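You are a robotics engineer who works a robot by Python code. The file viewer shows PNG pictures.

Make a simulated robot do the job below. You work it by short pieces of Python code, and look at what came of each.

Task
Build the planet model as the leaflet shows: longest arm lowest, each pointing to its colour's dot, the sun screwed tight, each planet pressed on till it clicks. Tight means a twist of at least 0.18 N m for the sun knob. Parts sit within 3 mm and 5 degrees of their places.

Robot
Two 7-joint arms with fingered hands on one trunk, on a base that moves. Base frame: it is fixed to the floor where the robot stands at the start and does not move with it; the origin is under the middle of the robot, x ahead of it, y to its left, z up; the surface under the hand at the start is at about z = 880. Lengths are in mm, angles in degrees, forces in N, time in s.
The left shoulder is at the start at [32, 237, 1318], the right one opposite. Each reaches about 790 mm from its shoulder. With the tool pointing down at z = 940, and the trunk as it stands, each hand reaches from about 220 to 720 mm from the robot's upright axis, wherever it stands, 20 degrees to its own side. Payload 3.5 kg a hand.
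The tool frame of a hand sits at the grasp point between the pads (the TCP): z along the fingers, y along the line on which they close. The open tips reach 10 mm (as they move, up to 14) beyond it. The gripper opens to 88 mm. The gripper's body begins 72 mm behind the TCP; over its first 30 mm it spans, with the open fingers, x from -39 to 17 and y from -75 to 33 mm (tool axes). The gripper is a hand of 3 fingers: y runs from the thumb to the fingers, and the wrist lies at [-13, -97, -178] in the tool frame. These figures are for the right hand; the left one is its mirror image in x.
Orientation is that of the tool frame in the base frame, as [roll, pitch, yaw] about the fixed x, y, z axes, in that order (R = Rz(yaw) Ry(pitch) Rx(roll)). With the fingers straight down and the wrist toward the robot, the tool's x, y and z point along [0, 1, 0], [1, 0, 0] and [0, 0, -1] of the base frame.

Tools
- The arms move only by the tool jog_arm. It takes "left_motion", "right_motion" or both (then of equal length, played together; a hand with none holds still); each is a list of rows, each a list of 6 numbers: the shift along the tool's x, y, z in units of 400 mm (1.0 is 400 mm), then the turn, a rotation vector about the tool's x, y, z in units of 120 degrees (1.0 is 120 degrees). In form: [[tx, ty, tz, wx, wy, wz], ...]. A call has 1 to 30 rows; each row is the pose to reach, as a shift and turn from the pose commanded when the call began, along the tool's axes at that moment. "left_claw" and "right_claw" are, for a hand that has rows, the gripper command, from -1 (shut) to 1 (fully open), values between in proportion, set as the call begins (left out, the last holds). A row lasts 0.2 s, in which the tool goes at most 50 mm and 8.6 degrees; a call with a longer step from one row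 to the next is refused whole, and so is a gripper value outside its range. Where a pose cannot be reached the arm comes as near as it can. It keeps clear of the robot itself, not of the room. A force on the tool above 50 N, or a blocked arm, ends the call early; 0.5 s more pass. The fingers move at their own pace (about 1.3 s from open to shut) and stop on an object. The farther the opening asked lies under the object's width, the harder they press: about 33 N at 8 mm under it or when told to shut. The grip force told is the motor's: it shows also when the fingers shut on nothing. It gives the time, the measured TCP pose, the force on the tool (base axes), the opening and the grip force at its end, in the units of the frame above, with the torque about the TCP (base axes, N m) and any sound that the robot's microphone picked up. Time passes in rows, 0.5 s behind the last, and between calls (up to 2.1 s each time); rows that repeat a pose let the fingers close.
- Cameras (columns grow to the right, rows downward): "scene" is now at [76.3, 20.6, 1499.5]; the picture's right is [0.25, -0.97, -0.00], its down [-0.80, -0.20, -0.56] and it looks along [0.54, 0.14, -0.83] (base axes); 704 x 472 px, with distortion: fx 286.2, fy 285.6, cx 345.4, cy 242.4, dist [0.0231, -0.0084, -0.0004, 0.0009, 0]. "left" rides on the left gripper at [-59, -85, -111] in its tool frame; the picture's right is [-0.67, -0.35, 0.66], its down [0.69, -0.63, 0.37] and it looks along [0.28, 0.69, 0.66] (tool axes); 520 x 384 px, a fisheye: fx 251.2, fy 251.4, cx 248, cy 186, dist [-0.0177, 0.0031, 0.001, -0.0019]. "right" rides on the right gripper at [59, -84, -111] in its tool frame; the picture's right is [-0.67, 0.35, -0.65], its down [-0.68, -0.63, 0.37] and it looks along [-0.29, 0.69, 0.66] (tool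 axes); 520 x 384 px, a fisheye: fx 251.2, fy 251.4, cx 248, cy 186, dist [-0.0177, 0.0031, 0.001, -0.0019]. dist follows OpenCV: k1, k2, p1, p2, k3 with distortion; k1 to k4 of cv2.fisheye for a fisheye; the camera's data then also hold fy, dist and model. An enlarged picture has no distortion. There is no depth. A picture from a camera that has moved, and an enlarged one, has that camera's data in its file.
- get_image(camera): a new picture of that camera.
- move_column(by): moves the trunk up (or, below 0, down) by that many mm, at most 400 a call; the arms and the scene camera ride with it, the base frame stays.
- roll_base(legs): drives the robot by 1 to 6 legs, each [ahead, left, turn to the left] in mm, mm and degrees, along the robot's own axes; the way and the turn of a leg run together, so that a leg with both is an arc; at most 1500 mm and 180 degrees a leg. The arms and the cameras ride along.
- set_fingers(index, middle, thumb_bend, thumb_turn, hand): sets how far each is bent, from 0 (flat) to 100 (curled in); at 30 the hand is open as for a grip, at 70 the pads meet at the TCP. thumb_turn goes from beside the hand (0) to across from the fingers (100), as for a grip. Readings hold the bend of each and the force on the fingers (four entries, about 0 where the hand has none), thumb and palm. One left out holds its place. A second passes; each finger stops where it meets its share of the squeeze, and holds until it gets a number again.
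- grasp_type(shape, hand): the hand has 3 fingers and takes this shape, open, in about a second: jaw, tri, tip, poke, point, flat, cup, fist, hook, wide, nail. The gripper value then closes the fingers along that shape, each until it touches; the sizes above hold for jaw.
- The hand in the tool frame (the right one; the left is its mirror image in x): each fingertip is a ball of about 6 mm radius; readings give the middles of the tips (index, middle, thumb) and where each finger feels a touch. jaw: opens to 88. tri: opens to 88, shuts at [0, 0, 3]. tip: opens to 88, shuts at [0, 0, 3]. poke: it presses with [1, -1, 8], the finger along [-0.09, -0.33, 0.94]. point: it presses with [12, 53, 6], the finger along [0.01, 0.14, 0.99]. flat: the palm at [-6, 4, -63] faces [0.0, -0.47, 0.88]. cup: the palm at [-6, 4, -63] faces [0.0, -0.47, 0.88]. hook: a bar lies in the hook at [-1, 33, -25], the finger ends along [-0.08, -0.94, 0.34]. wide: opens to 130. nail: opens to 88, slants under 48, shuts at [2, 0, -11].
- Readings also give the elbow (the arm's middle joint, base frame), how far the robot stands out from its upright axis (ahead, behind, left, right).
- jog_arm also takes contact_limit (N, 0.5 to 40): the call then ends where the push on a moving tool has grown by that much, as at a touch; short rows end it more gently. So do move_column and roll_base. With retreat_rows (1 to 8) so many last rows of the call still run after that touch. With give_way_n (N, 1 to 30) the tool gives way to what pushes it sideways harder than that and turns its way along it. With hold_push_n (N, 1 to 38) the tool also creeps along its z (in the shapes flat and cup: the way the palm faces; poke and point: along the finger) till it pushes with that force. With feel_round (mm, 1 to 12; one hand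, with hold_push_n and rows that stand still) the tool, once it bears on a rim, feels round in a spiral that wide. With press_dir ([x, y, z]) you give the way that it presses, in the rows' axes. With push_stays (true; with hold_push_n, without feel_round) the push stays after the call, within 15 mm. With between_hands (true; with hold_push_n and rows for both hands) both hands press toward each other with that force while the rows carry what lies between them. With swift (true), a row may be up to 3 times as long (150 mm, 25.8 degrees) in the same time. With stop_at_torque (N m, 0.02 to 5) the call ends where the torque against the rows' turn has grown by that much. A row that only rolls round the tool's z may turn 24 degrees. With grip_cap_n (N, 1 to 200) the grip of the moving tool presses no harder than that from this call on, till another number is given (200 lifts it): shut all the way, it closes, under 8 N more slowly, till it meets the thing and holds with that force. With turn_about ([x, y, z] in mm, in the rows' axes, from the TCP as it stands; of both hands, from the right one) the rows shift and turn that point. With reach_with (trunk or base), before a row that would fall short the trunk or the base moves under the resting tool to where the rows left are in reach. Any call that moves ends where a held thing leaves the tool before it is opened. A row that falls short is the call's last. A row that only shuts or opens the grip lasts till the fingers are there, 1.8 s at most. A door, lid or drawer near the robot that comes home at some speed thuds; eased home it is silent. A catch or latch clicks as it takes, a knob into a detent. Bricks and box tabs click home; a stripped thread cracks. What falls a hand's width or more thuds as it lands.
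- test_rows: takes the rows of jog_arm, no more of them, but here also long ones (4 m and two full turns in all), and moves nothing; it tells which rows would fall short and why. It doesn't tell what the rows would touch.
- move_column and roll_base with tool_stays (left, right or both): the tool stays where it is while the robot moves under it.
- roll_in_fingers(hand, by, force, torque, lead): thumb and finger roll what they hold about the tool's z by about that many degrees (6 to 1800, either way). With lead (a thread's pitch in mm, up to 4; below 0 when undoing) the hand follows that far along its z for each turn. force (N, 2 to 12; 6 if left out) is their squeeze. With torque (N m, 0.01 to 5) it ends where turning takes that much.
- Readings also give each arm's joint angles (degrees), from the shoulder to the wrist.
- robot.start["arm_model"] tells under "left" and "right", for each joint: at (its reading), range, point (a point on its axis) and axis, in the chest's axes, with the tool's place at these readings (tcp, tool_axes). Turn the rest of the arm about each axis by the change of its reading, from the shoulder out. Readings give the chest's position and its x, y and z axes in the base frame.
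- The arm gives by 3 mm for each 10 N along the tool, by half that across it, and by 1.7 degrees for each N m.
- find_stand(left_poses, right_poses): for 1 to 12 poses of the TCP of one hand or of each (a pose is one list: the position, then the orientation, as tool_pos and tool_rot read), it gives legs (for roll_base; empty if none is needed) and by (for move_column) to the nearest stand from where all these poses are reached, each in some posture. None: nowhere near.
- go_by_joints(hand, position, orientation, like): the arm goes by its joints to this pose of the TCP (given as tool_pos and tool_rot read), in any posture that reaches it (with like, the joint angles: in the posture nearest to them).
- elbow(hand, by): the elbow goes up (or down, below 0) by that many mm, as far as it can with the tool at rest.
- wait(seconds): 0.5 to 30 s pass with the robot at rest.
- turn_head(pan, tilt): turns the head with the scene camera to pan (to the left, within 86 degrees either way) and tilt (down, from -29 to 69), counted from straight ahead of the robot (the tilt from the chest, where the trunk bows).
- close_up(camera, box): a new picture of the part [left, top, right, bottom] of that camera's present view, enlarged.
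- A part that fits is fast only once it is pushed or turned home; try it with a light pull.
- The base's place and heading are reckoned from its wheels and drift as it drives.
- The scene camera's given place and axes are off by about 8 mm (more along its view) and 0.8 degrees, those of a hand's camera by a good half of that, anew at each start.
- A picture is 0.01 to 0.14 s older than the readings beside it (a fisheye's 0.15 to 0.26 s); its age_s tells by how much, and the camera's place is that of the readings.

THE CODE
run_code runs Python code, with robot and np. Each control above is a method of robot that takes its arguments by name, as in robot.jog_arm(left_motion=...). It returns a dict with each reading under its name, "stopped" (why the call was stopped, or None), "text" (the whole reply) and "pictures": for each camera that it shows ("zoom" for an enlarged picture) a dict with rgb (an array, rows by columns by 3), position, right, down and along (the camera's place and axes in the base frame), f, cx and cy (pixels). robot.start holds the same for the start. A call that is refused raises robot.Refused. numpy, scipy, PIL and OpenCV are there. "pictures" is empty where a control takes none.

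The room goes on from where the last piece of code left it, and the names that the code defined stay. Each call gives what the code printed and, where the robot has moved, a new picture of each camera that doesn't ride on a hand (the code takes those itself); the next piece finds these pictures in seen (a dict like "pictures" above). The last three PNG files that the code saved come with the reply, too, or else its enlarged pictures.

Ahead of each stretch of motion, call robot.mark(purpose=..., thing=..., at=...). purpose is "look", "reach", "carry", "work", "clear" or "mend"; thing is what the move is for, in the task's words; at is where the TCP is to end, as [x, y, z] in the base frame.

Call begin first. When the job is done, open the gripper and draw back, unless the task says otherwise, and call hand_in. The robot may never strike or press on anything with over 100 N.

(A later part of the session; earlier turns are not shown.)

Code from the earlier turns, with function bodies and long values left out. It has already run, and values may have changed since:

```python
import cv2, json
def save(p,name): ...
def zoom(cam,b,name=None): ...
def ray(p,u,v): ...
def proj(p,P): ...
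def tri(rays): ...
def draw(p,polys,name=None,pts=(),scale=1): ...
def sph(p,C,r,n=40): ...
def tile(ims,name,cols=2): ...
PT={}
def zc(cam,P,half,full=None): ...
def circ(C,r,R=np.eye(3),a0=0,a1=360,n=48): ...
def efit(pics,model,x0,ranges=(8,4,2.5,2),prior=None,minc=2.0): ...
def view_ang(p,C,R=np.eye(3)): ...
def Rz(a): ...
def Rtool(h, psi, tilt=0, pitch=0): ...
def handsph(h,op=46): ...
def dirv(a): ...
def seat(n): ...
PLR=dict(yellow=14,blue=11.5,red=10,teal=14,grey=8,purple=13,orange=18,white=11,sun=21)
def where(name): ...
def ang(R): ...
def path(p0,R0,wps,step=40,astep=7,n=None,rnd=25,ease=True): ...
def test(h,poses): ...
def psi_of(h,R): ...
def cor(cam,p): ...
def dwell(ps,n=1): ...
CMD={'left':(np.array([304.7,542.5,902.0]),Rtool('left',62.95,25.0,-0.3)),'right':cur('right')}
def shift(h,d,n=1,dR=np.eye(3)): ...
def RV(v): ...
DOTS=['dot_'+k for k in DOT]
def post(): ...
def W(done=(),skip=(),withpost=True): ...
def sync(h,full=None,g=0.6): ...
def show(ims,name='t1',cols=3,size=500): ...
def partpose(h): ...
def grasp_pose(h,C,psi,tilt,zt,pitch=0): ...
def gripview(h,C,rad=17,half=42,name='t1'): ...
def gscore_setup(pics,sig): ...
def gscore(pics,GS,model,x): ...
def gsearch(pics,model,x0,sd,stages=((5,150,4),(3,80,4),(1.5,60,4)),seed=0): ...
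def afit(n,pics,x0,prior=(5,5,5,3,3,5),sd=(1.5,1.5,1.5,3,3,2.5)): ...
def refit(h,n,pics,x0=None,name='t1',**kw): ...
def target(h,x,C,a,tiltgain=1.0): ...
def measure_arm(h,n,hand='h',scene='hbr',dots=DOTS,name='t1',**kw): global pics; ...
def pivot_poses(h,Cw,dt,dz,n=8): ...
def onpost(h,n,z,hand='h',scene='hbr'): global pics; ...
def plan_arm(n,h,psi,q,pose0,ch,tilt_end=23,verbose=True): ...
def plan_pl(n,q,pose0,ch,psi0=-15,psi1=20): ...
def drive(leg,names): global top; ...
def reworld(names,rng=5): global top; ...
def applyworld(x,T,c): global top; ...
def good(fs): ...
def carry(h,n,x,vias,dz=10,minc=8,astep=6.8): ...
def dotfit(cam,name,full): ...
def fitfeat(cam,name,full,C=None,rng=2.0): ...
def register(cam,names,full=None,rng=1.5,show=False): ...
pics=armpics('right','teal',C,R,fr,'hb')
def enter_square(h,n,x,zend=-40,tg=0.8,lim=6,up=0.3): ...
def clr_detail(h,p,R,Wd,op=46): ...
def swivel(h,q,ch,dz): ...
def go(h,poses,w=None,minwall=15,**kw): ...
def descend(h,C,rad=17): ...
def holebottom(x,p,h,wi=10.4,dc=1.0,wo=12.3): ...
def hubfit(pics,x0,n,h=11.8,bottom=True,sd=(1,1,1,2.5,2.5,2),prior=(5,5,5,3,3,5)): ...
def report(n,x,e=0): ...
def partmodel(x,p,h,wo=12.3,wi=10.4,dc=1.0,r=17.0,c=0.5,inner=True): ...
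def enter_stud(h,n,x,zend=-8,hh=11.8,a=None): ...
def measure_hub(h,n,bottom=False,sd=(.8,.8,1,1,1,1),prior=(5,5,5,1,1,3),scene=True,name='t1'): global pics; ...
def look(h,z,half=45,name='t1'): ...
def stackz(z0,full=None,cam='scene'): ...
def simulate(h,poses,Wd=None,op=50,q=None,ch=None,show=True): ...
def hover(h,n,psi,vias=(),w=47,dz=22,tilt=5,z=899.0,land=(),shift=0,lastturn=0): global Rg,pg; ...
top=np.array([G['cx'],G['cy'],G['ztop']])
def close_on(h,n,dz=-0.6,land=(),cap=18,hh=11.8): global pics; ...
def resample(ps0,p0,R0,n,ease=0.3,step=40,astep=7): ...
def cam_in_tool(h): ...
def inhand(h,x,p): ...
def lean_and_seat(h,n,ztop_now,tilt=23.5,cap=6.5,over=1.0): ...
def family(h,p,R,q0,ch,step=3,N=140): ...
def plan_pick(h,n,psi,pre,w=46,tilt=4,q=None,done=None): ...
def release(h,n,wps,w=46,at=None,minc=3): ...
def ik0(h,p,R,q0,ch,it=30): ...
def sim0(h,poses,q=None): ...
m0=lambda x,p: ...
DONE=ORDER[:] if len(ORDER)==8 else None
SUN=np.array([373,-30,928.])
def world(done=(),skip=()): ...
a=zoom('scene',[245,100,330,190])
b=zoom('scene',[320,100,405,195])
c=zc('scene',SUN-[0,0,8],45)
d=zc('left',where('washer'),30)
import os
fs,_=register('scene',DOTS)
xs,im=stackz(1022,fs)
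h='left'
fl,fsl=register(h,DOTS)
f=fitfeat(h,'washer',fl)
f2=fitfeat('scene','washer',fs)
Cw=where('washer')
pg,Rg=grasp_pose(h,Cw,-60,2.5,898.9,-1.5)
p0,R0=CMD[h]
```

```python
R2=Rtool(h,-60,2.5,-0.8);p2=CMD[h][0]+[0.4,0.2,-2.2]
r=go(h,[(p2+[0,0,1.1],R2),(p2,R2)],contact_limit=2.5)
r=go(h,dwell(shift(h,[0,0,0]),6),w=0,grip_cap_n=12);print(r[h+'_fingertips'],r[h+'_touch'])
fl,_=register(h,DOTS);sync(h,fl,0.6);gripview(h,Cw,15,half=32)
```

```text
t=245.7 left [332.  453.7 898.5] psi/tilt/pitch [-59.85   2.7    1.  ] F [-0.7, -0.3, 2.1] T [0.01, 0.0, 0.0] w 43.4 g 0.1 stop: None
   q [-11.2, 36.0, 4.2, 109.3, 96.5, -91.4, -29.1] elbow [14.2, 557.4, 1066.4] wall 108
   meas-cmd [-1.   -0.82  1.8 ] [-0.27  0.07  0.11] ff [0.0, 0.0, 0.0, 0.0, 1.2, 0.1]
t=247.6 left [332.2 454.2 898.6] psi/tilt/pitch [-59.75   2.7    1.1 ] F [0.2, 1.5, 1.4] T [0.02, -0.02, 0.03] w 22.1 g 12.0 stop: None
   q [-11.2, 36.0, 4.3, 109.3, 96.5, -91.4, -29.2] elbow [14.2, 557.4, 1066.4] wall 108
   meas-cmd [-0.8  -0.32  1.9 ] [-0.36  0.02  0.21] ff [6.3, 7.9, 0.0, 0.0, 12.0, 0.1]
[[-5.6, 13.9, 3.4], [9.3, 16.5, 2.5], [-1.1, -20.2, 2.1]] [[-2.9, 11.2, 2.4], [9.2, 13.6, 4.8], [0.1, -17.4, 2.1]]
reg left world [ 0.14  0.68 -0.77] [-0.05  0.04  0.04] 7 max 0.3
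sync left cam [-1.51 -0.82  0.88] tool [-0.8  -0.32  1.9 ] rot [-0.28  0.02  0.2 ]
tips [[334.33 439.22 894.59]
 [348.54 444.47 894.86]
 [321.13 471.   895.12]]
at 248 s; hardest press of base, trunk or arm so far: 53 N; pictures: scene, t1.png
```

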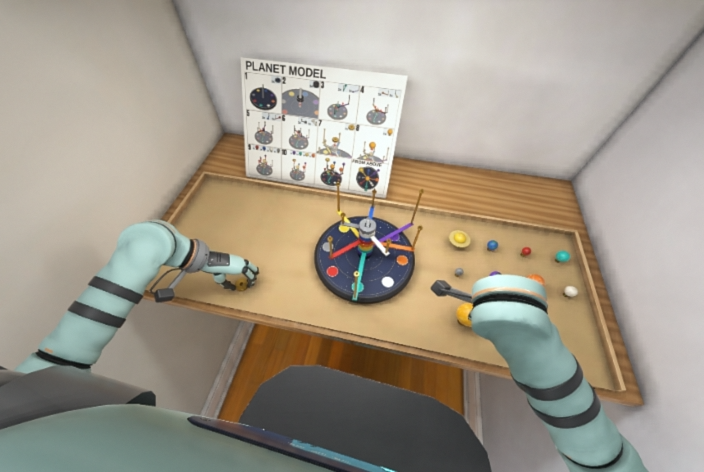

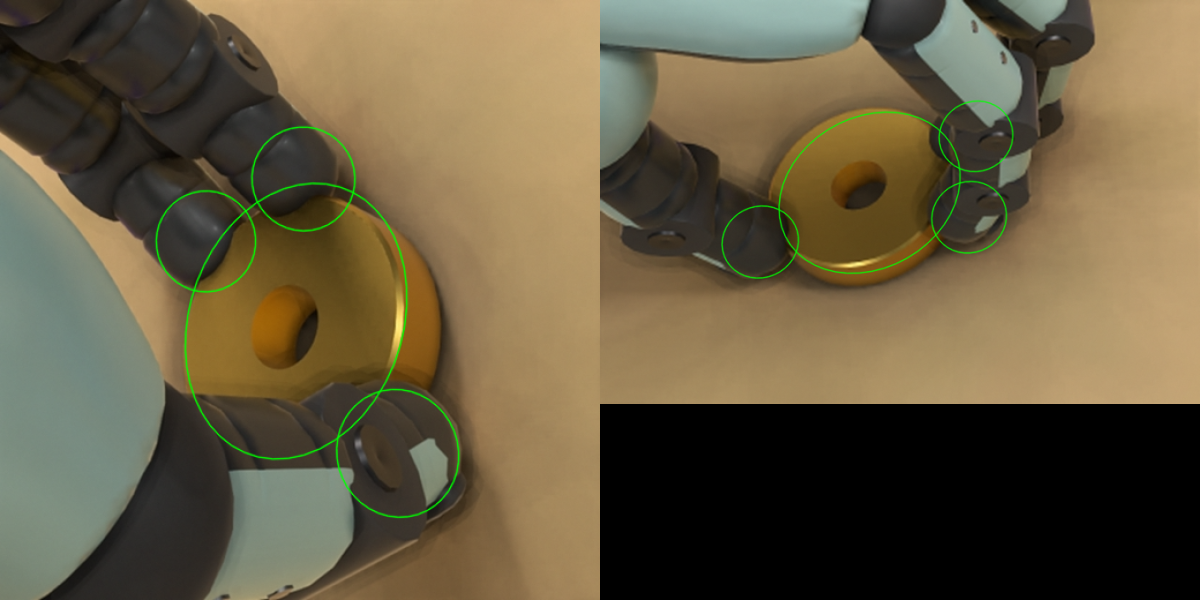

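```python
WH=7.6
def wmodel(x,p):
    C=np.array(x[:3]);R=RV([x[3],x[4],0]);va=view_ang(p,C)
    return [circ(C,4.55,R,n=36),circ(C-R[:,2]*WH,4.55,R,va+180-45,va+180+45,12),circ(C-R[:,2]*0.4,14.8,R,va+95,va+265,40),circ(C-R[:,2]*(WH-0.5),14.9,R,va-75,va+75,36)]
def wfit(h,C,cams,sd=(1,1,.7,1.5,1.5),prior=(3,3,3,2,2)):
    global pics
    pics=[zc(c,C-[0,0,3],24,f) for c,f in cams]
    x,s=gsearch(pics,wmodel,[*C,0,0],sd);x2,e=efit(pics,wmodel,x,ranges=(4,3,2),prior=prior);print('washer',x,x2,e)
    show([draw(p,wmodel(x2,p)) for p in pics],'t1',2,600);return x2
fs,_=register('scene',DOTS)
xw=wfit(h,Cw,[('left',fl),('scene',fs)])
pc,Rc=CMD[h];OFF=Rc.T@(xw[:3]-pc-[0,0,0]);print(OFF)
Rh=Rz(10)@Rc;ph=top+[0,0,WH+9]-Rh@OFF
ps=[(pc+[0,0,3],Rc),(pc+[0,0,9],Rc)]+path(pc+[0,0,9],Rc,[(np.array([340,450,985.]),Rc),(np.array([420,340,1085.]),Rz(5)@Rc),(np.array([465,235,1085.]),Rh),(ph,Rh)],rnd=30)
q,o=simulate(h,ps,W(DONE),op=30);print(o[:,3].round(),o[:,2].round(),ph);test(h,ps)
```

```text
drop dot_bluereg scene world [-0.04 -0.23  0.02] [-0.01  0.04  0.01] 7 max 0.4
washer [333.75 457.56 897.85   0.86   0.12] [333.87 457.51 897.76   0.96   0.18] 0.3014462074289233
[ 3.03 -2.09 -0.43]
sim left 15 rows err 0.1 margin 21 elbowwall 66 clr 11 q [ 37.  29. -30. 110.  79. -98.  35.] elbow [ 255.  487. 1111.]
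[144. 144. 145. 147. 150. 130. 102.  79.  62.  48.  33.  24.  25.  13.  11.] [108. 105.  97.  86.  73.  67.  66.  69.  76.  90. 112. 136. 158. 176. 188.] [ 473.28  201.28 1060.05]
test: every row is in reach
left fingertips at the last pose, as now bent (base frame): [[478.0, 186.0, 1055.0], [490.0, 194.0, 1054.0], [459.0, 215.0, 1055.0]]
at 248 s; hardest press of base, trunk or arm so far: 53 N; pictures: scene, t1.png
```

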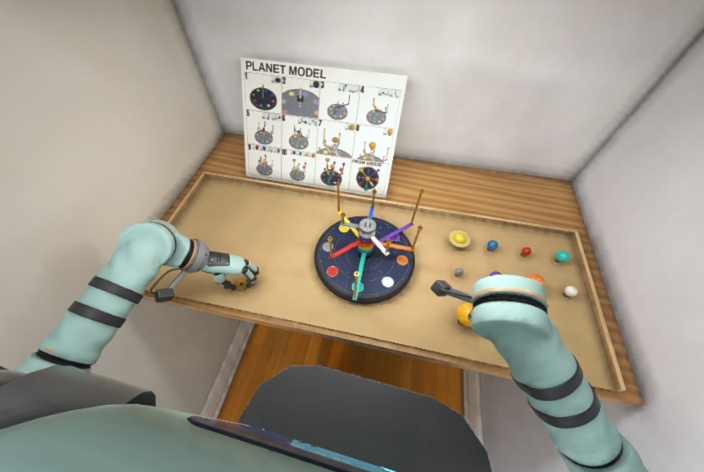

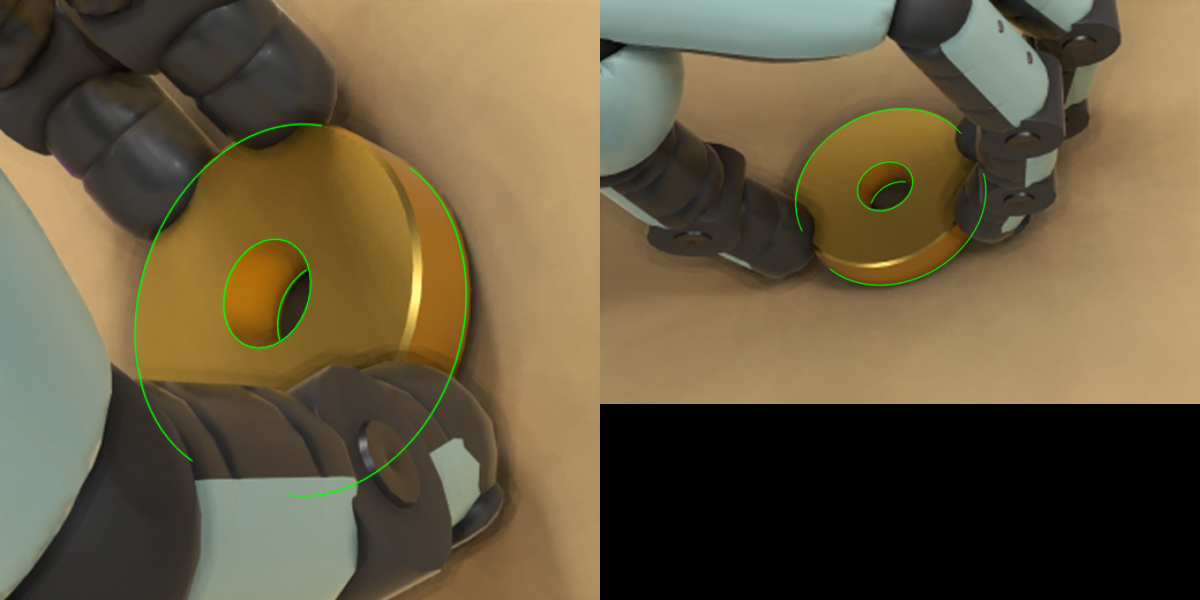

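```python
robot.mark(purpose='carry',thing='brass washer',at=[473,201,1030])
ps=[(pc+[0,0,d],Rc) for d in (2.5,7,14)]+path(pc+[0,0,14],Rc,[(np.array([340,450,985.]),Rc),(np.array([420,340,1085.]),Rz(5)@Rc),(np.array([465,235,1085.]),Rh),(ph,Rh)],rnd=30)
r=go(h,dwell(ps))
if not r['stopped']:
    fl,_=register(h,DOTS);fs,_=register('scene',DOTS);sync(h,fl,0.3);pc,Rc=CMD[h]
    xw=wfit(h,pc+Rc@OFF,[('left',fl),('scene',fs)],sd=(1.2,1.2,1.2,2.5,2.5),prior=(3,3,3,4,4));print(xw[:3]-top,pc+Rc@OFF-top)
```

```text
t=251.4 left [ 473.7  201.2 1059.7] psi/tilt/pitch [-49.77   2.5    0.7 ] F [-0.2, -0.3, -0.2] T [0.03, 0.0, -0.02] w 20.5 g 12.0 stop: None
   q [37.0, 28.6, -29.7, 110.6, 79.2, -98.6, 35.4] elbow [256.6, 482.8, 1110.0] wall 193
   meas-cmd [ 0.42 -0.08 -0.35] [0.25 0.08 0.08] ff [6.0, 5.9, 0.0, 0.0, 11.4, 0.0]
reg left world [ 0.01 -0.39 -1.1 ] [ 0.05  0.1  -0.04] 5 max 2.3
reg scene world [-0.03 -0.32  0.01] [-0.01  0.06  0.01] 7 max 0.5
sync left cam [-0.64 -0.51 -2.28] tool [ 0.42 -0.08 -0.35] rot [0.24 0.11 0.  ]
washer [ 474.53  204.98 1057.76   -2.17    2.59] [ 474.3   204.95 1057.95   -2.09    2.21] 0.42875442474111164
[ 0.04  0.09 14.24] [-0.05 -0.1  16.18]
at 251 s; hardest press of base, trunk or arm so far: 53 N; pictures: scene, t1.png
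```

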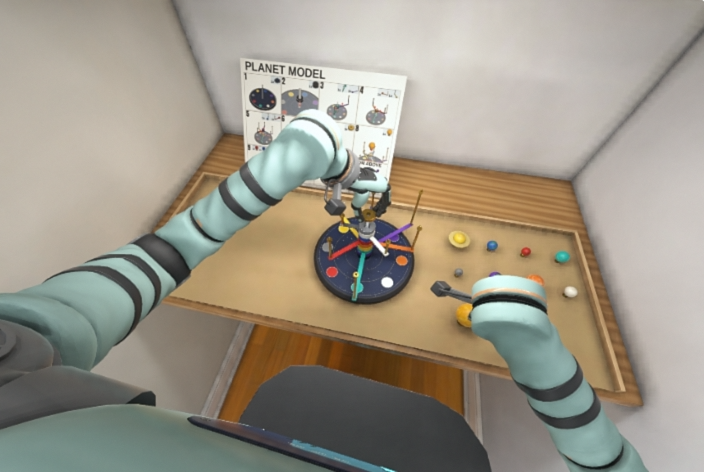

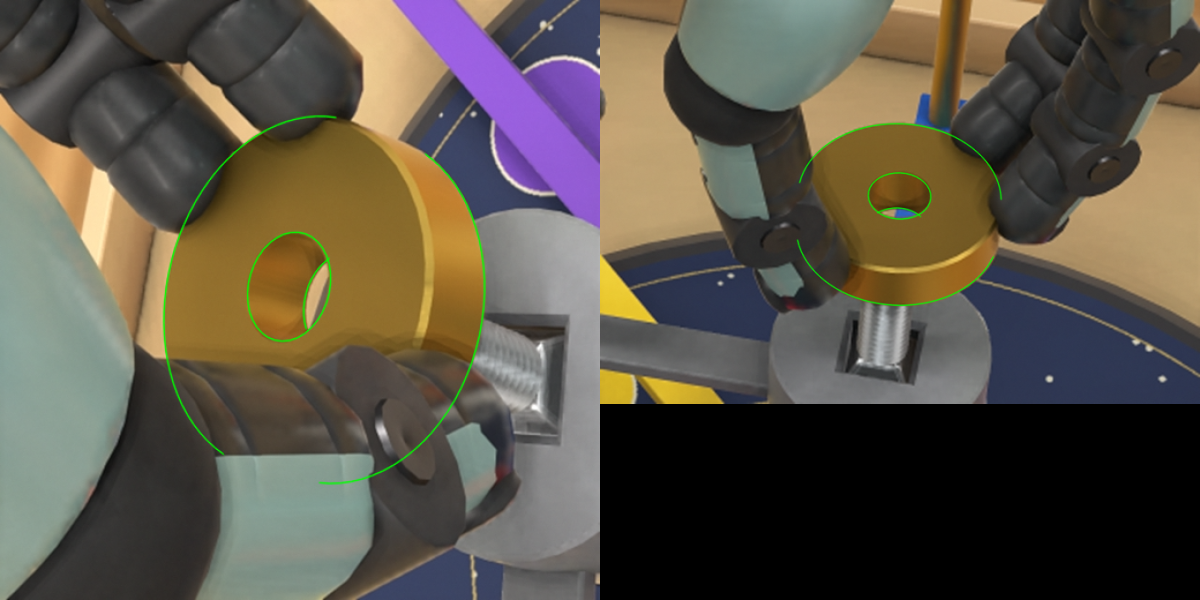

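```python
x=np.array([*xw,0.]);z0=WH+2.5
pt,Rt=target(h,x,top+[0,0,z0],0,0.8)
ps=[(pt+[0,0,1.5],Rt)]+[(pt+[0,0,z-z0],Rt) for z in (z0,8,6,3,-1,-6,-11,-14,-17)]
r=go(h,ps,contact_limit=4.5)
print((CMD[h][0]-pt)[2]+z0);look(h,1028,30)
```

```text
t=253.9 left [ 472.8  200.3 1029.6] psi/tilt/pitch [-49.69   0.4    0.8 ] F [-0.9, 1.0, 3.9] T [0.0, 0.01, 0.03] w 21.1 g 12.2 stop: None
   q [33.9, 27.5, -31.5, 109.5, 72.7, -94.5, 31.3] elbow [244.5, 484.5, 1097.6] wall 190
   meas-cmd [-0.35 -0.75  1.36] [-0.22  0.15  0.18] ff [4.6, 6.4, 0.0, 0.0, 10.2, 0.0]
-16.999999999999908
at 254 s; hardest press of base, trunk or arm so far: 53 N; pictures: scene, t1.png
```

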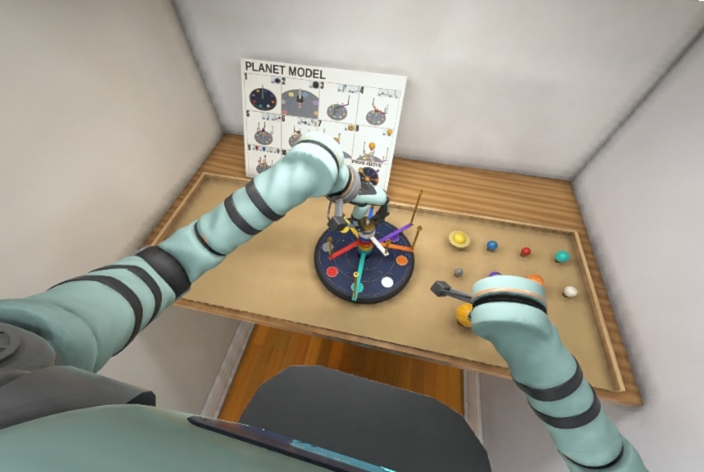

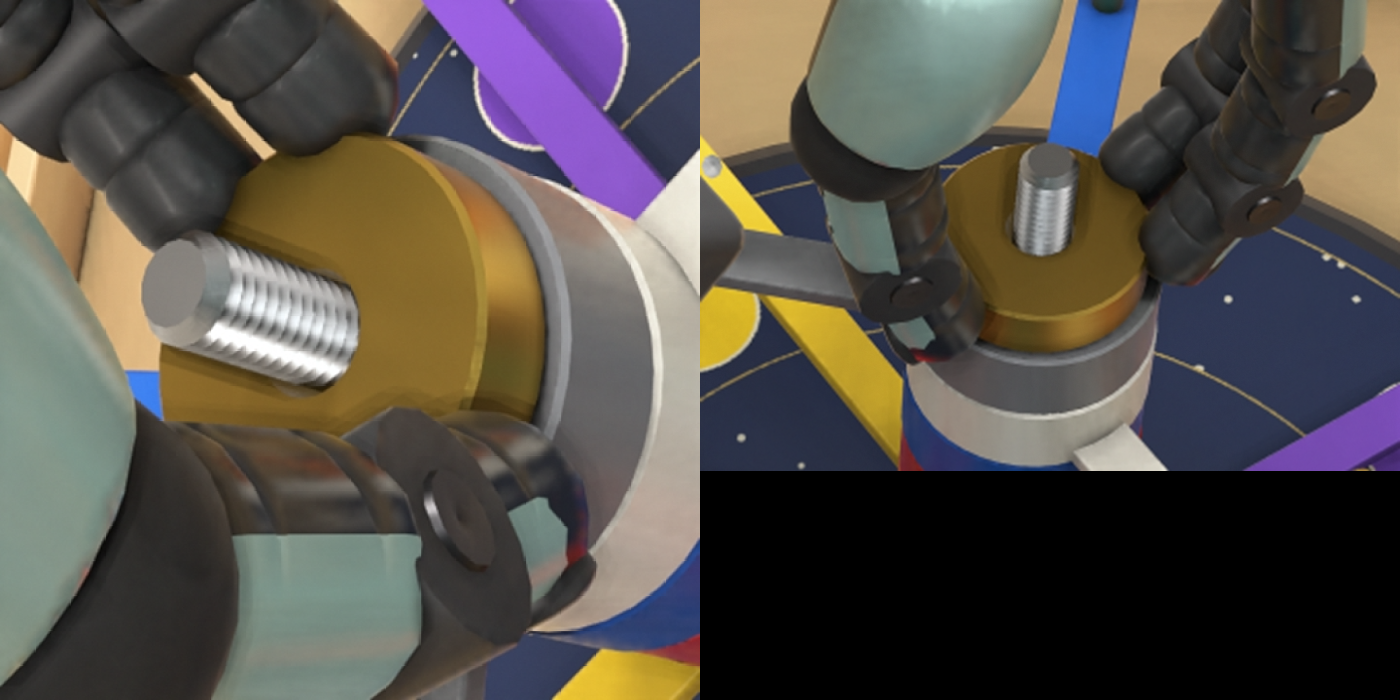

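```python
h='left';p0,R0=CMD[h]
for a,pit,rr in ((105,-30,100),(112,-30,100),(100,-38,100),(80,-35,100)):
    pk=np.array([*(top[:2]+rr*dirv(a)[:2]),935.]);Rk=Rtool(h,a-180,0,pit)
    ps=path(p0,R0,[(p0+[0,0,48],R0),(np.array([*(top[:2]+170*dirv(a)[:2]),1080.]),Rtool(h,a-175,0,pit*0.4)),(pk+dirv(a)*45+[0,0,50],Rk),(pk,Rk)],rnd=30)
    print(a,pit);q,o=simulate(h,ps+[(pk-[0,0,18],Rk)],W(DONE),op=40);print(o[:,3].round(),clr_detail(h,pk,Rk,W(DONE),40))
    cp=pk+Rk@np.array([-59,-85,-111]);d=Rk.T@(top-cp);d/=np.linalg.norm(d)
    print('cam',cp.round(),'u,v deg',np.degrees(np.arctan2(d@[-0.67,-0.35,0.66],d@[0.28,0.69,0.66])).round(),np.degrees(np.arctan2(d@[0.69,-0.63,0.37],d@[0.28,0.69,0.66])).round(),'dir tool',d.round(2))
    # distance to the turning right hand
    sl=handsph('left',40);Cl=pk+sl[:,:3]@Rk.T;sr=handsph('right',60);dm=[]
    for psi in range(-20,151,10):
        Cr=np.array([*top[:2],1066])+sr[:,:3]@Rtool('right',psi).T;dm.append((np.linalg.norm(Cl[:,None]-Cr[None],axis=2)-sl[:,3:]-sr[None,:,3]).min())
    print('to right hand',np.round(min(dm)))
```

```text
105 -30
sim left 14 rows err 0.2 margin 27 elbowwall 80 clr 11 q [ 11.  21.  -3.  84. 112. -87. -54.] elbow [ 129.  481. 1037.]
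[11. 20. 19. 24. 23. 48. 70. 63. 56. 49. 38. 31. 24. 29.] (np.float64(24.1), array([ -6.,  36., -25.,   9.]), array([420., 255., 976.,   5.]), 'body', np.float64(45.3))
cam [358. 411. 989.] u,v deg -19.0 -20.0 dir tool [0.24 0.93 0.28]
to right hand 73.0
112 -30
sim left 14 rows err 0.2 margin 22 elbowwall 76 clr 11 q [  5.  20.  -3.  92. 106. -80. -52.] elbow [  97.  476. 1028.]
[11. 20. 19. 24. 23. 41. 61. 53. 45. 39. 27. 20. 15. 20.] (np.float64(15.0), array([ -6.,  36., -25.,   9.]), array([420., 255., 976.,   5.]), 'body', np.float64(34.8))
cam [334. 395. 989.] u,v deg -19.0 -20.0 dir tool [0.24 0.93 0.28]
to right hand 73.0
100 -38
sim left 15 rows err 0.2 margin 30 elbowwall 87 clr 11 q [ 15.  21.  -2.  72. 125. -95. -62.] elbow [ 154.  477. 1043.]
[11. 19. 20. 26. 21. 43. 75. 74. 67. 62. 57. 46. 37. 34. 37.] (np.float64(33.6), array([ -6.,  36., -25.,   9.]), array([420., 255., 976.,   5.]), 'body', np.float64(57.6))
cam [375. 426. 970.] u,v deg -15.0 -17.0 dir tool [0.23 0.91 0.34]
to right hand 81.0
80 -35
sim left 18 rows err 0.2 margin 17 elbowwall 124 clr 11 q [  40.   21.   -9.   36.  137. -119.  -69.] elbow [ 269.  455. 1111.]
[11. 18. 24. 16. 19. 26. 28. 42. 50. 62. 55. 50. 47. 44. 38. 28. 22. 23.] (np.float64(22.0), array([ 9., 26.,  6.,  7.]), array([523., 258., 952.,   5.]), 'body', np.float64(41.2))
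cam [457. 445. 977.] u,v deg -17.0 -18.0 dir tool [0.24 0.92 0.32]
to right hand 79.0
at 254 s; hardest press of base, trunk or arm so far: 53 N; pictures: none, as the robot has not moved
```

```python
a=100;pit=-34
pk=np.array([*(top[:2]+100*dirv(a)[:2]),935.]);Rk=Rtool(h,a-180,0,pit)
release(h,'brass washer',[(p0+[0,0,48],R0),(np.array([*(top[:2]+170*dirv(a)[:2]),1080.]),Rtool(h,a-175,0,pit*0.4)),(pk+dirv(a)*45+[0,0,50],Rk),(pk,Rk)],w=38)
fs,_=register('scene',DOTS);fl,_=register('left',DOTS);sync(h,fl,0.6)
show([zc('left',top-[0,0,30],70,fl)['rgb'],zc('scene',top-[0,0,15],40,fs)['rgb']],'t1',2,700);save(fl,'t2.png')
```

```text
sim left 16 rows err 0.3 margin 30 elbowwall 88 clr 8 q [ 15.  23.  -3.  79. 122. -94. -56.] elbow [ 151.  486. 1046.]
[ 8.  8. 10. 18. 20. 24. 20. 39. 71. 76. 68. 62. 56. 46. 36. 32.] [192. 192. 191. 189. 173. 148. 125. 105.  88.  91. 110. 129. 146. 162. 175. 185.] [35. 35. 34. 33. 31. 30. 30. 32. 36. 40. 41. 38. 36. 38. 41. 42.]
test: every row is in reach
left fingertips at the last pose, as now bent (base frame): [[456.0, 291.0, 939.0], [470.0, 292.0, 940.0], [455.0, 320.0, 919.0]]
t=258.5 left [458.2 301.6 933.1] psi/tilt/pitch [-79.87   0.24  34.  ] F [-0.1, -0.3, 0.2] T [-0.02, -0.04, -0.02] w 37.4 g 0.0 stop: None
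   q [14.6, 21.4, -2.0, 79.5, 120.4, -95.1, -54.7] elbow [152.9, 482.7, 1042.9] wall 188
   meas-cmd [ 1.3  -1.73 -1.9 ] [-0.03  0.2  -0.  ] ff [0.1, 0.0, 0.1, 0.0, 0.1, 0.0]
reg scene world [-0.02 -0.27  0.03] [-0.01  0.05  0.02] 7 max 0.5
reg left world [-0.56 -1.33 -0.17] [ 0.06 -0.08 -0.12] 5 max 0.4
sync left cam [ 0.74 -3.2  -2.01] tool [ 1.3  -1.73 -1.9 ] rot [-0.02  0.24 -0.07]
at 258 s; hardest press of base, trunk or arm so far: 53 N; pictures: scene, t1.png, t2.png
```

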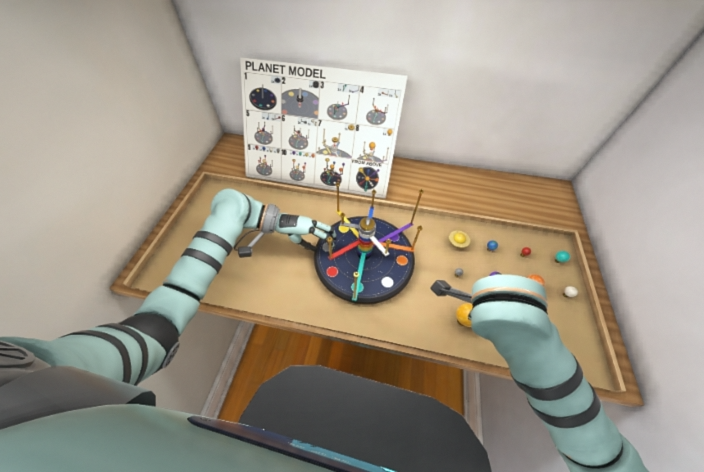

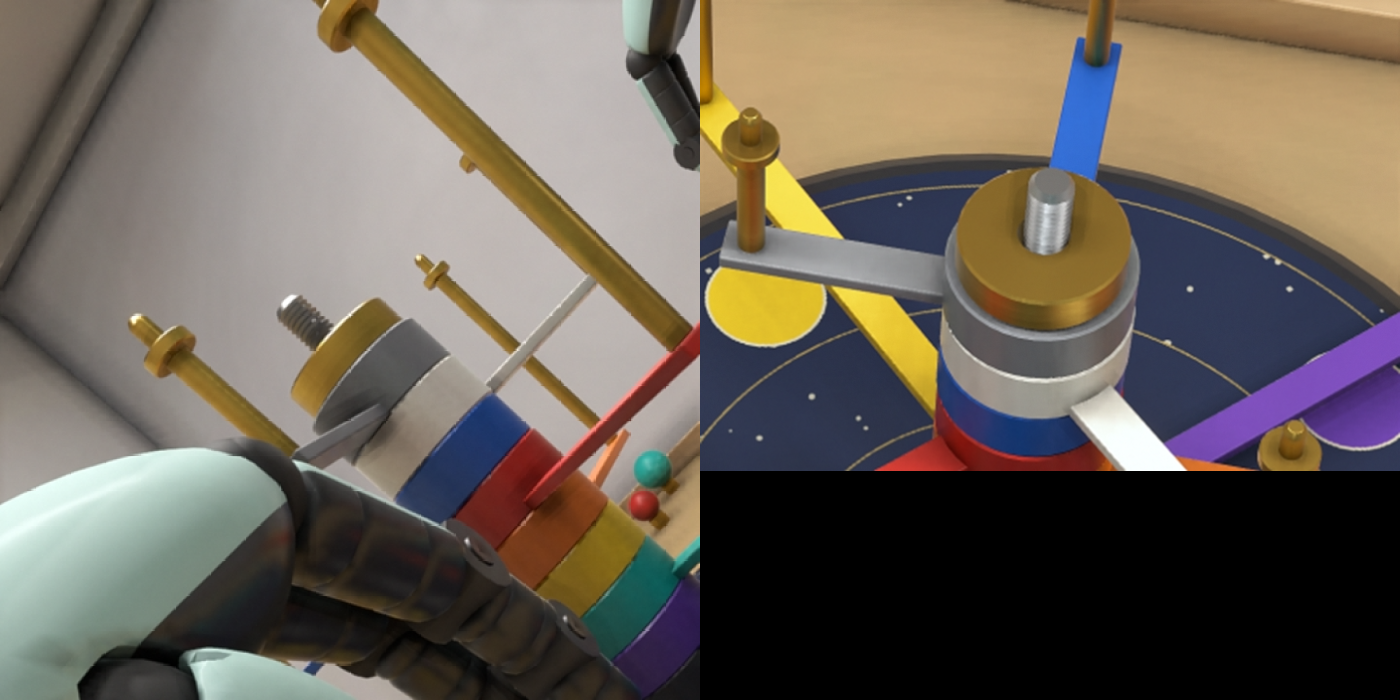

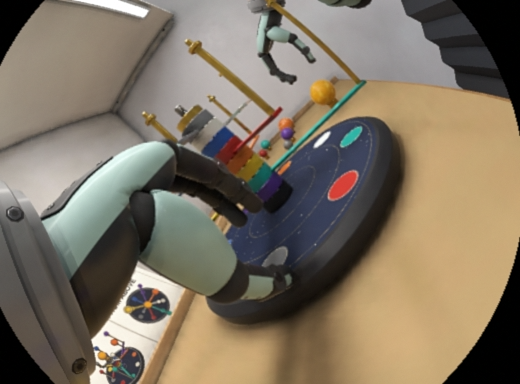

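```python
fr,fsr=register('right',DOTS+['pl_grey','pl_purple','pl_yellow','pl_blue']);sync('right',fr,0.6)
SUN=PT['pl_sun'].copy()
def upz(cam,P,half,full=None,size=600,polys=()):
    """zoom, turned so that the vertical is up"""
    p=zc(cam,P,half,full);uv=proj(p,np.array([P,np.array(P)+[0,0,10]]));d=uv[1]-uv[0];a=np.degrees(np.arctan2(d[0],-d[1]))
    im=draw(p,polys) if len(polys) else p['rgb'];sc=size/(2*half*np.linalg.norm(proj(p,np.array([P,np.array(P)+np.array(p['right'])]))[1]-uv[0]))
    M=cv2.getRotationMatrix2D(tuple(map(float,uv[0])),float(a),float(sc));M[:,2]+=size/2-uv[0]
    return cv2.warpAffine(im,M,(size,size),flags=cv2.INTER_CUBIC),p
ims=[]
for c,f in (('left',fl),('right',fr),('scene',fs)):
    im,p=upz(c,SUN-[0,0,8],42,f,500);ims.append(im)
tile(ims,'t1',3)
for c,f in (('left',fl),('right',fr),('scene',fs)):
    ff=fitfeat(c,'pl_sun',f);print(c,ff['C'],ff['x'],ff['e'],ff['sup'])
```

```text
reg right world [-0.16  0.36 -1.2 ] [-0.07  0.    0.16] 5 max 0.7
sync right cam [-0.05  0.17 -2.44] tool [-0.   0.2 -1. ] rot [-0.04 -0.08  0.13]
left [373.74 -29.27 928.66] [ 0.04 -0.15 22.82] 0.04799110284685626 0.8805650830438706
right [373.74 -29.34 928.56] [ 0.08 -0.06 22.92] 0.036908892026919625 0.8615313713266441
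scene [373.82 -29.47 928.63] [ 0.22 -0.15 22.96] 0.0024743028599005993 0.5946171629434556
at 258 s; hardest press of base, trunk or arm so far: 53 N; pictures: t1.png
```

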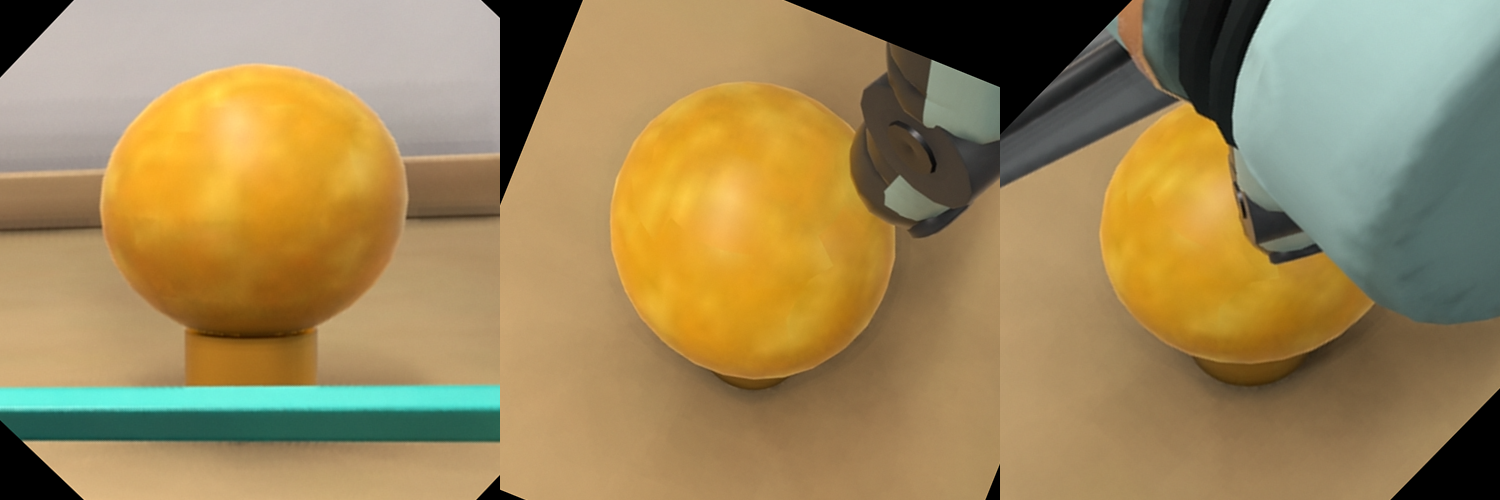

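```python
h='right';p0,R0=CMD[h];Rg=Rtool(h,-30,0,0)
SO=np.array([-1.6,0.0,2.6]);pg=SUN-Rg@SO
ps=[(p0+(pg-p0)*[0.5,0.5,0.05],Rg)]+path(p0+(pg-p0)*[0.5,0.5,0.05],Rg,[(pg+[0,0,30],Rg),(pg,Rg)],step=13,rnd=5)
q,o=simulate(h,ps,W(DONE,['sun']),op=58);sim0(h,ps);print([round(p[0][2]) for p in ps])
robot.mark(purpose='reach',thing='sun',at=[float(v) for v in pg.round()])
r=go(h,dwell(ps),w=59,contact_limit=4)
fr,fsr=register('right',DOTS+['pl_grey','pl_purple','pl_yellow','pl_blue']);sync('right',fr,0.6)
pc,Rc=CMD[h];T=pc+np.array(r[h+'_fingertips'])@Rc.T;print(T-SUN,np.linalg.norm(T-SUN,axis=1)-28.9,Rc.T@(SUN-pc))
tile([upz(c,SUN-[0,0,8],48,f,600,[sph(cor(c,f),t,6) for t in T]+[sph(cor(c,f),SUN,22.9)])[0] for c,f in (('left',fl),('right',fr))],'t1',2)
```

```text
sim right 6 rows err 0.2 margin 14 elbowwall 72 clr 66 q [  12.   28.  -45.  124.   39. -131.  126.] elbow [ 129. -223. 1042.]
  plain: err 0.2 margin 14 wall [102.  96.  88.  80.  74.  70.] [  13.   28.  -46.  124.   39. -132.  127.]
[981, 974, 962, 950, 938, 931]
t=261.3 right [374.9 -26.4 929. ] psi/tilt/pitch [-30.3  -0.2   0. ] F [-0.4, 0.0, 0.2] T [0.01, 0.0, 0.0] w 59.3 g 0.2 stop: None
   q [12.4, 28.3, -45.7, 123.9, 39.0, -131.9, 127.1] elbow [128.4, -223.7, 1043.8] wall 72
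   meas-cmd [ 0.37  1.47 -2.11] [-0.17  0.1  -0.3 ] ff [0.0, 0.1, 0.0, 0.0, 0.1, 0.1]
  drop pl_yellowreg right world [-0.59  0.13 -1.  ] [-0.1  -0.01  0.16] 4 max 0.7
sync right cam [-0.07  1.15 -2.16] tool [ 0.37  1.47 -2.11] rot [-0.1   0.02 -0.33]
[[ 33.31 -10.7   -2.28]
 [ 27.18 -24.02  -3.16]
 [-30.69  20.88  -1.99]] [6.16 7.51 8.27] [-2.31  0.33  1.32]
at 261 s; hardest press of base, trunk or arm so far: 53 N; pictures: scene, t1.png
```

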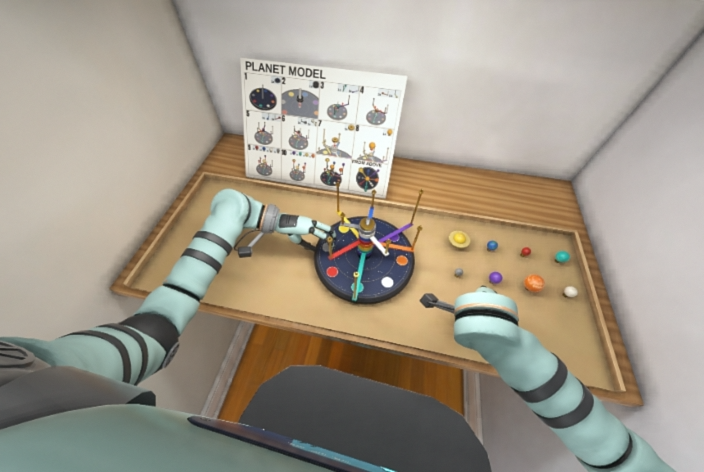

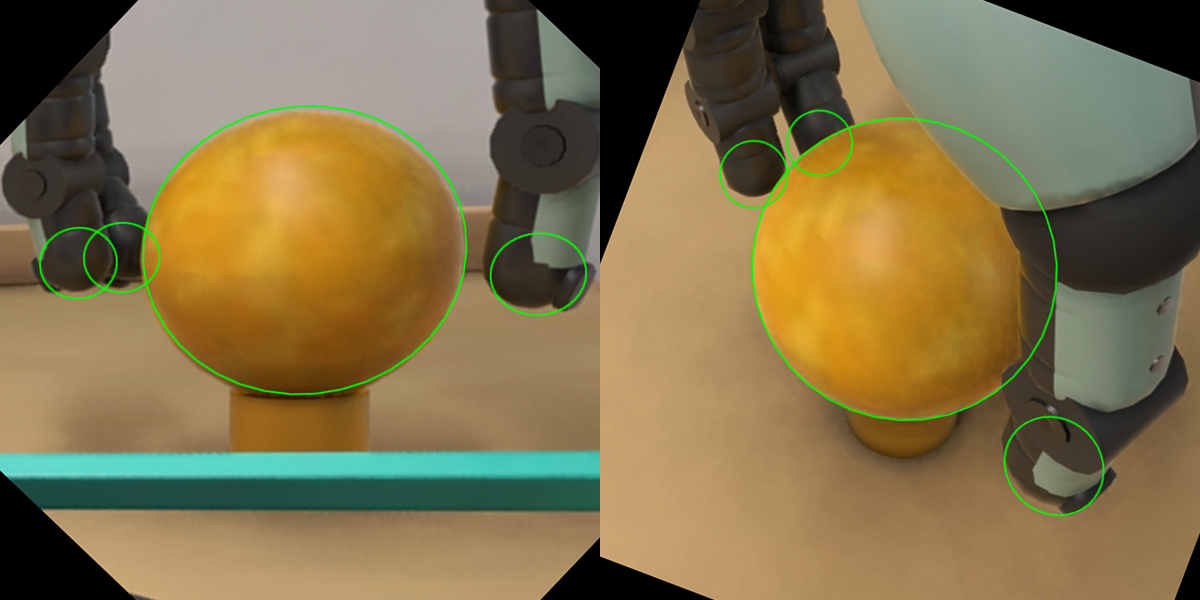

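```python
r=go(h,dwell(shift(h,[0,0,1.0]),6),w=0,grip_cap_n=12);print(r[h+'_fingertips'],r[h+'_touch'])
fl,_=register('left',DOTS+['pl_purple','pl_teal','pl_grey']);fr,fsr=register('right',DOTS+['pl_grey','pl_purple','pl_blue']);sync('right',fr,0.6)
SH=38.7
def cylsil(p,B,ax,r,z0,z1,n=14):
    d=B-p['position'];s=np.cross(ax,d);s/=np.linalg.norm(s)
    return [B+sg*s*r+np.linspace(z0,z1,n)[:,None]*ax for sg in (1,-1)]
def smodel(x,p,bottom=True):
    C=np.array(x[:3]);R=RV([x[3],x[4],0]);ax=R[:,2];B=C-ax*SH;va=view_ang(p,C);el=np.degrees(np.arcsin((p['position']-C)[2]/np.linalg.norm(p['position']-C)))
    L=[sph(p,C,22.9,70)]+cylsil(p,B,ax,10,0.8,16 if el<15 else 7)
    if bottom: L+=[circ(B+ax*0.3,9.9,R,va-80,va+80,30)] if el>0 else [circ(B+ax*0.3,9.9,R,va+100,va+260,30)]
    return L
def sfit(C,cams,sd=(1,1,1,2,2),prior=(3,3,3,5,5),tilt=(0,0),name='t1'):
    global pics
    pics=[zc(c,C-[0,0,9],36,f) for c,f in cams]
    x,s=gsearch(pics,smodel,[*C,*tilt],sd);x2,e=efit(pics,smodel,x,ranges=(4,3,2),prior=prior);print('sun',x,x2,e)
    show([draw(p,smodel(x2,p)) for p in pics],name,3,520);return x2
xs=sfit(SUN,[('left',fl),('right',fr)]);pc,Rc=CMD[h];print(xs[:3]-SUN,Rc.T@(xs[:3]-pc))
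```

```text
t=263.1 right [374.6 -28.1 930.4] psi/tilt/pitch [-30.3  -0.2   0. ] F [-0.8, 0.3, 0.2] T [-0.01, 0.03, -0.02] w 36.1 g 10.7 stop: None
   q [12.3, 28.2, -45.5, 124.2, 39.2, -132.3, 127.0] elbow [131.2, -223.7, 1043.9] wall 72
   meas-cmd [-0.01 -1.01 -0.43] [-0.11  0.09 -0.1 ] ff [5.6, 3.8, 0.0, 0.0, 9.6, 0.0]
[[5.2, 23.6, 4.5], [-8.8, 24.0, 3.2], [0.4, -25.9, 3.2]] [[3.7, 20.9, 2.7], [-8.1, 20.8, 3.0], [-1.1, -23.5, 3.8]]
reg left world [-0.99 -1.21  0.13] [-0.02 -0.08 -0.1 ] 8 max 0.9
reg right world [-1.41  0.26 -0.89] [-0.2  -0.06  0.14] 4 max 0.7
sync right cam [-1.02  0.39 -1.41] tool [-0.01 -1.01 -0.43] rot [-0.02  0.02 -0.14]
sun [372.24 -28.95 928.49  -1.16  -1.95] [372.02 -28.72 928.89  -0.75  -2.67] 0.28717736472218397
[-1.71  0.54  0.38] [-2.42 -1.2   1.36]
at 263 s; hardest press of base, trunk or arm so far: 53 N; pictures: scene, t1.png
```

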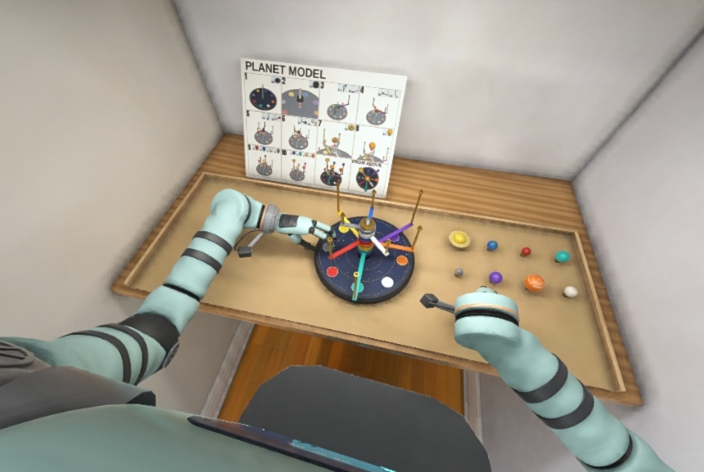

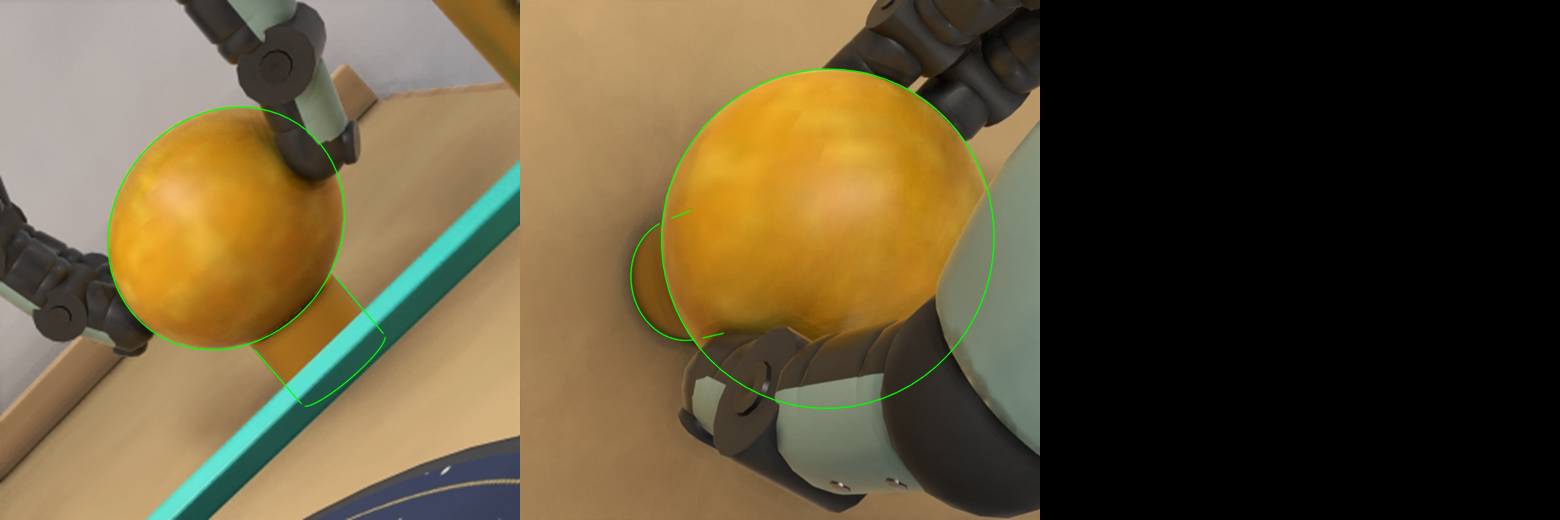

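```python
SO=Rc.T@(xs[:3]-pc);SR=Rc.T@RV([xs[3],xs[4],0])
Rlev=RV([-xs[3],-xs[4],0])@Rc
Rh=Rz(150)@Rlev;ph=top+[0,0,SH+7]-Rh@SO
def objclr(poses,offs,Wd):
    return np.array([(np.linalg.norm((p+offs[:,:3]@R.T)[:,None]-Wd[None,:,:3],axis=2)-offs[:,3:]-Wd[None,:,3]).min() for p,R in poses])
offs=np.array([[*SO,23],[*(SO+[0,0,30]),12]])
for v in ([(np.array([378,-25,1010.]),Rz(22)@Rlev),(np.array([420,50,1122.]),Rz(75)@Rlev),(np.array([465,175,1120.]),Rz(130)@Rlev)],):
    ps=[(pc+[0,0,3],Rc)]+path(pc+[0,0,3],Rc,v+[(ph,Rh)],rnd=30,astep=7.4,n=27)
    q,o=simulate(h,ps,W(DONE,['sun']),op=40);print(len(ps),o[:,3].round(),objclr(ps,offs,W(DONE,['sun'])).round(),max(ang(a[1].T@b[1]) for a,b in zip(ps,ps[1:])));sim0(h,ps);test(h,ps);print(psi_of(h,Rh))
```

```text
sim right 28 rows err 0.2 margin 8 elbowwall 38 clr 35 q [  62.    4.  -30.   68.  114. -123.  -20.] elbow [ 329.  -57. 1180.]
28 [ 73.  75.  78.  84.  92. 103. 113. 107.  96.  87.  81.  75.  72.  74.  72.  65.  63.  64.  60.  60.  63.  61.  58.  52.  47.  42.  40.  35.] [ 83.  85.  89.  94.  99. 106. 111. 115. 112. 102.  94.  87.  83.  78.  70.  58.  48.  42.  40.  40.  37.  39.  39.  29.  20.  12.   6.   1.] 7.08371356050477
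  plain: err 0.2 margin 8 wall [ 73.  68.  63.  57.  52.  46.  41.  38.  37.  36.  37.  40.  44.  50.  60.  75.  89. 105. 120. 136. 151. 167. 181. 193. 203. 213. 221. 229.] [  62.    5.  -31.   68.  114. -122.  -20.]
test: every row is in reach
right fingertips at the last pose, as now bent (base frame): [[455.0, 222.0, 1088.0], [467.0, 229.0, 1089.0], [484.0, 182.0, 1091.0]]
[119.7   -0.78  -2.67]
at 263 s; hardest press of base, trunk or arm so far: 53 N; pictures: scene
```

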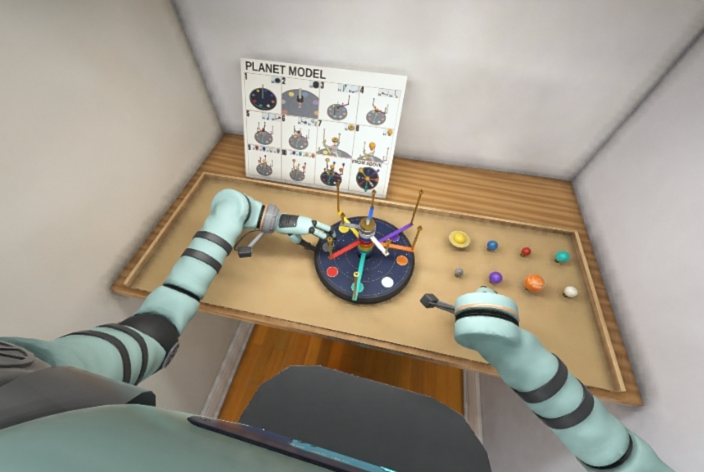

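```python
robot.mark(purpose='carry',thing='sun',at=[float(v) for v in (ph-[0,0,10]).round()])
r=go(h,dwell(ps,2));assert not r['stopped']
fl,_=register('left',DOTS+['pl_purple','pl_teal','pl_grey']);fr,fsr=register('right',DOTS);fs,_=register('scene',DOTS);sync('right',fr,0.3);pc,Rc=CMD[h]
xs=sfit(pc+Rc@SO,[('left',fl),('right',fr),('scene',fs)],sd=(1.5,1.5,1.5,3,3));B=xs[:3]-RV([xs[3],xs[4],0])[:,2]*SH;print('centre',xs[:3]-top,'bottom',B-top,Rc.T@(xs[:3]-pc))
im,p=upz('left',top+[0,0,5],25,fl,700,[circ(top,3),circ(top-[0,0,1],4)]);tile([im],'t2',1)
```

```text
t=269.3 right [ 472.2  205.6 1093.9] psi/tilt/pitch [119.57  -0.6   -2.8 ] F [-0.3, 0.1, -1.3] T [-0.03, -0.01, -0.03] w 36.0 g 11.9 stop: None
   q [65.5, 10.4, -39.5, 70.1, 118.7, -112.7, -22.7] elbow [342.2, -76.9, 1201.9] wall 210
   meas-cmd [0.68 0.86 3.22] [-0.2   0.09 -0.14] ff [6.2, 4.6, 0.0, 0.0, 10.5, 0.0]
reg left world [-0.14  0.11  0.33] [ 0.02 -0.04 -0.05] 8 max 0.8
  drop dot_orangereg right world [-0.53 -1.    0.75] [ 0.02 -0.14  0.14] 6 max 0.5
reg scene world [-0.04 -0.19  0.02] [-0.01  0.03  0.01] 7 max 0.4
sync right cam [-1.16  0.84  2.36] tool [0.68 0.86 3.22] rot [-0.24  0.12 -0.14]
sun [ 473.54  206.33 1092.4     1.37    1.06] [ 473.52  206.2  1092.6     1.61    1.23] 0.4146139738089004
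centre [-0.74  1.35 48.89] bottom [-1.57  2.44 10.21] [-2.44 -0.04 -1.07]
at 269 s; hardest press of base, trunk or arm so far: 53 N; pictures: scene, t1.png, t2.png
```

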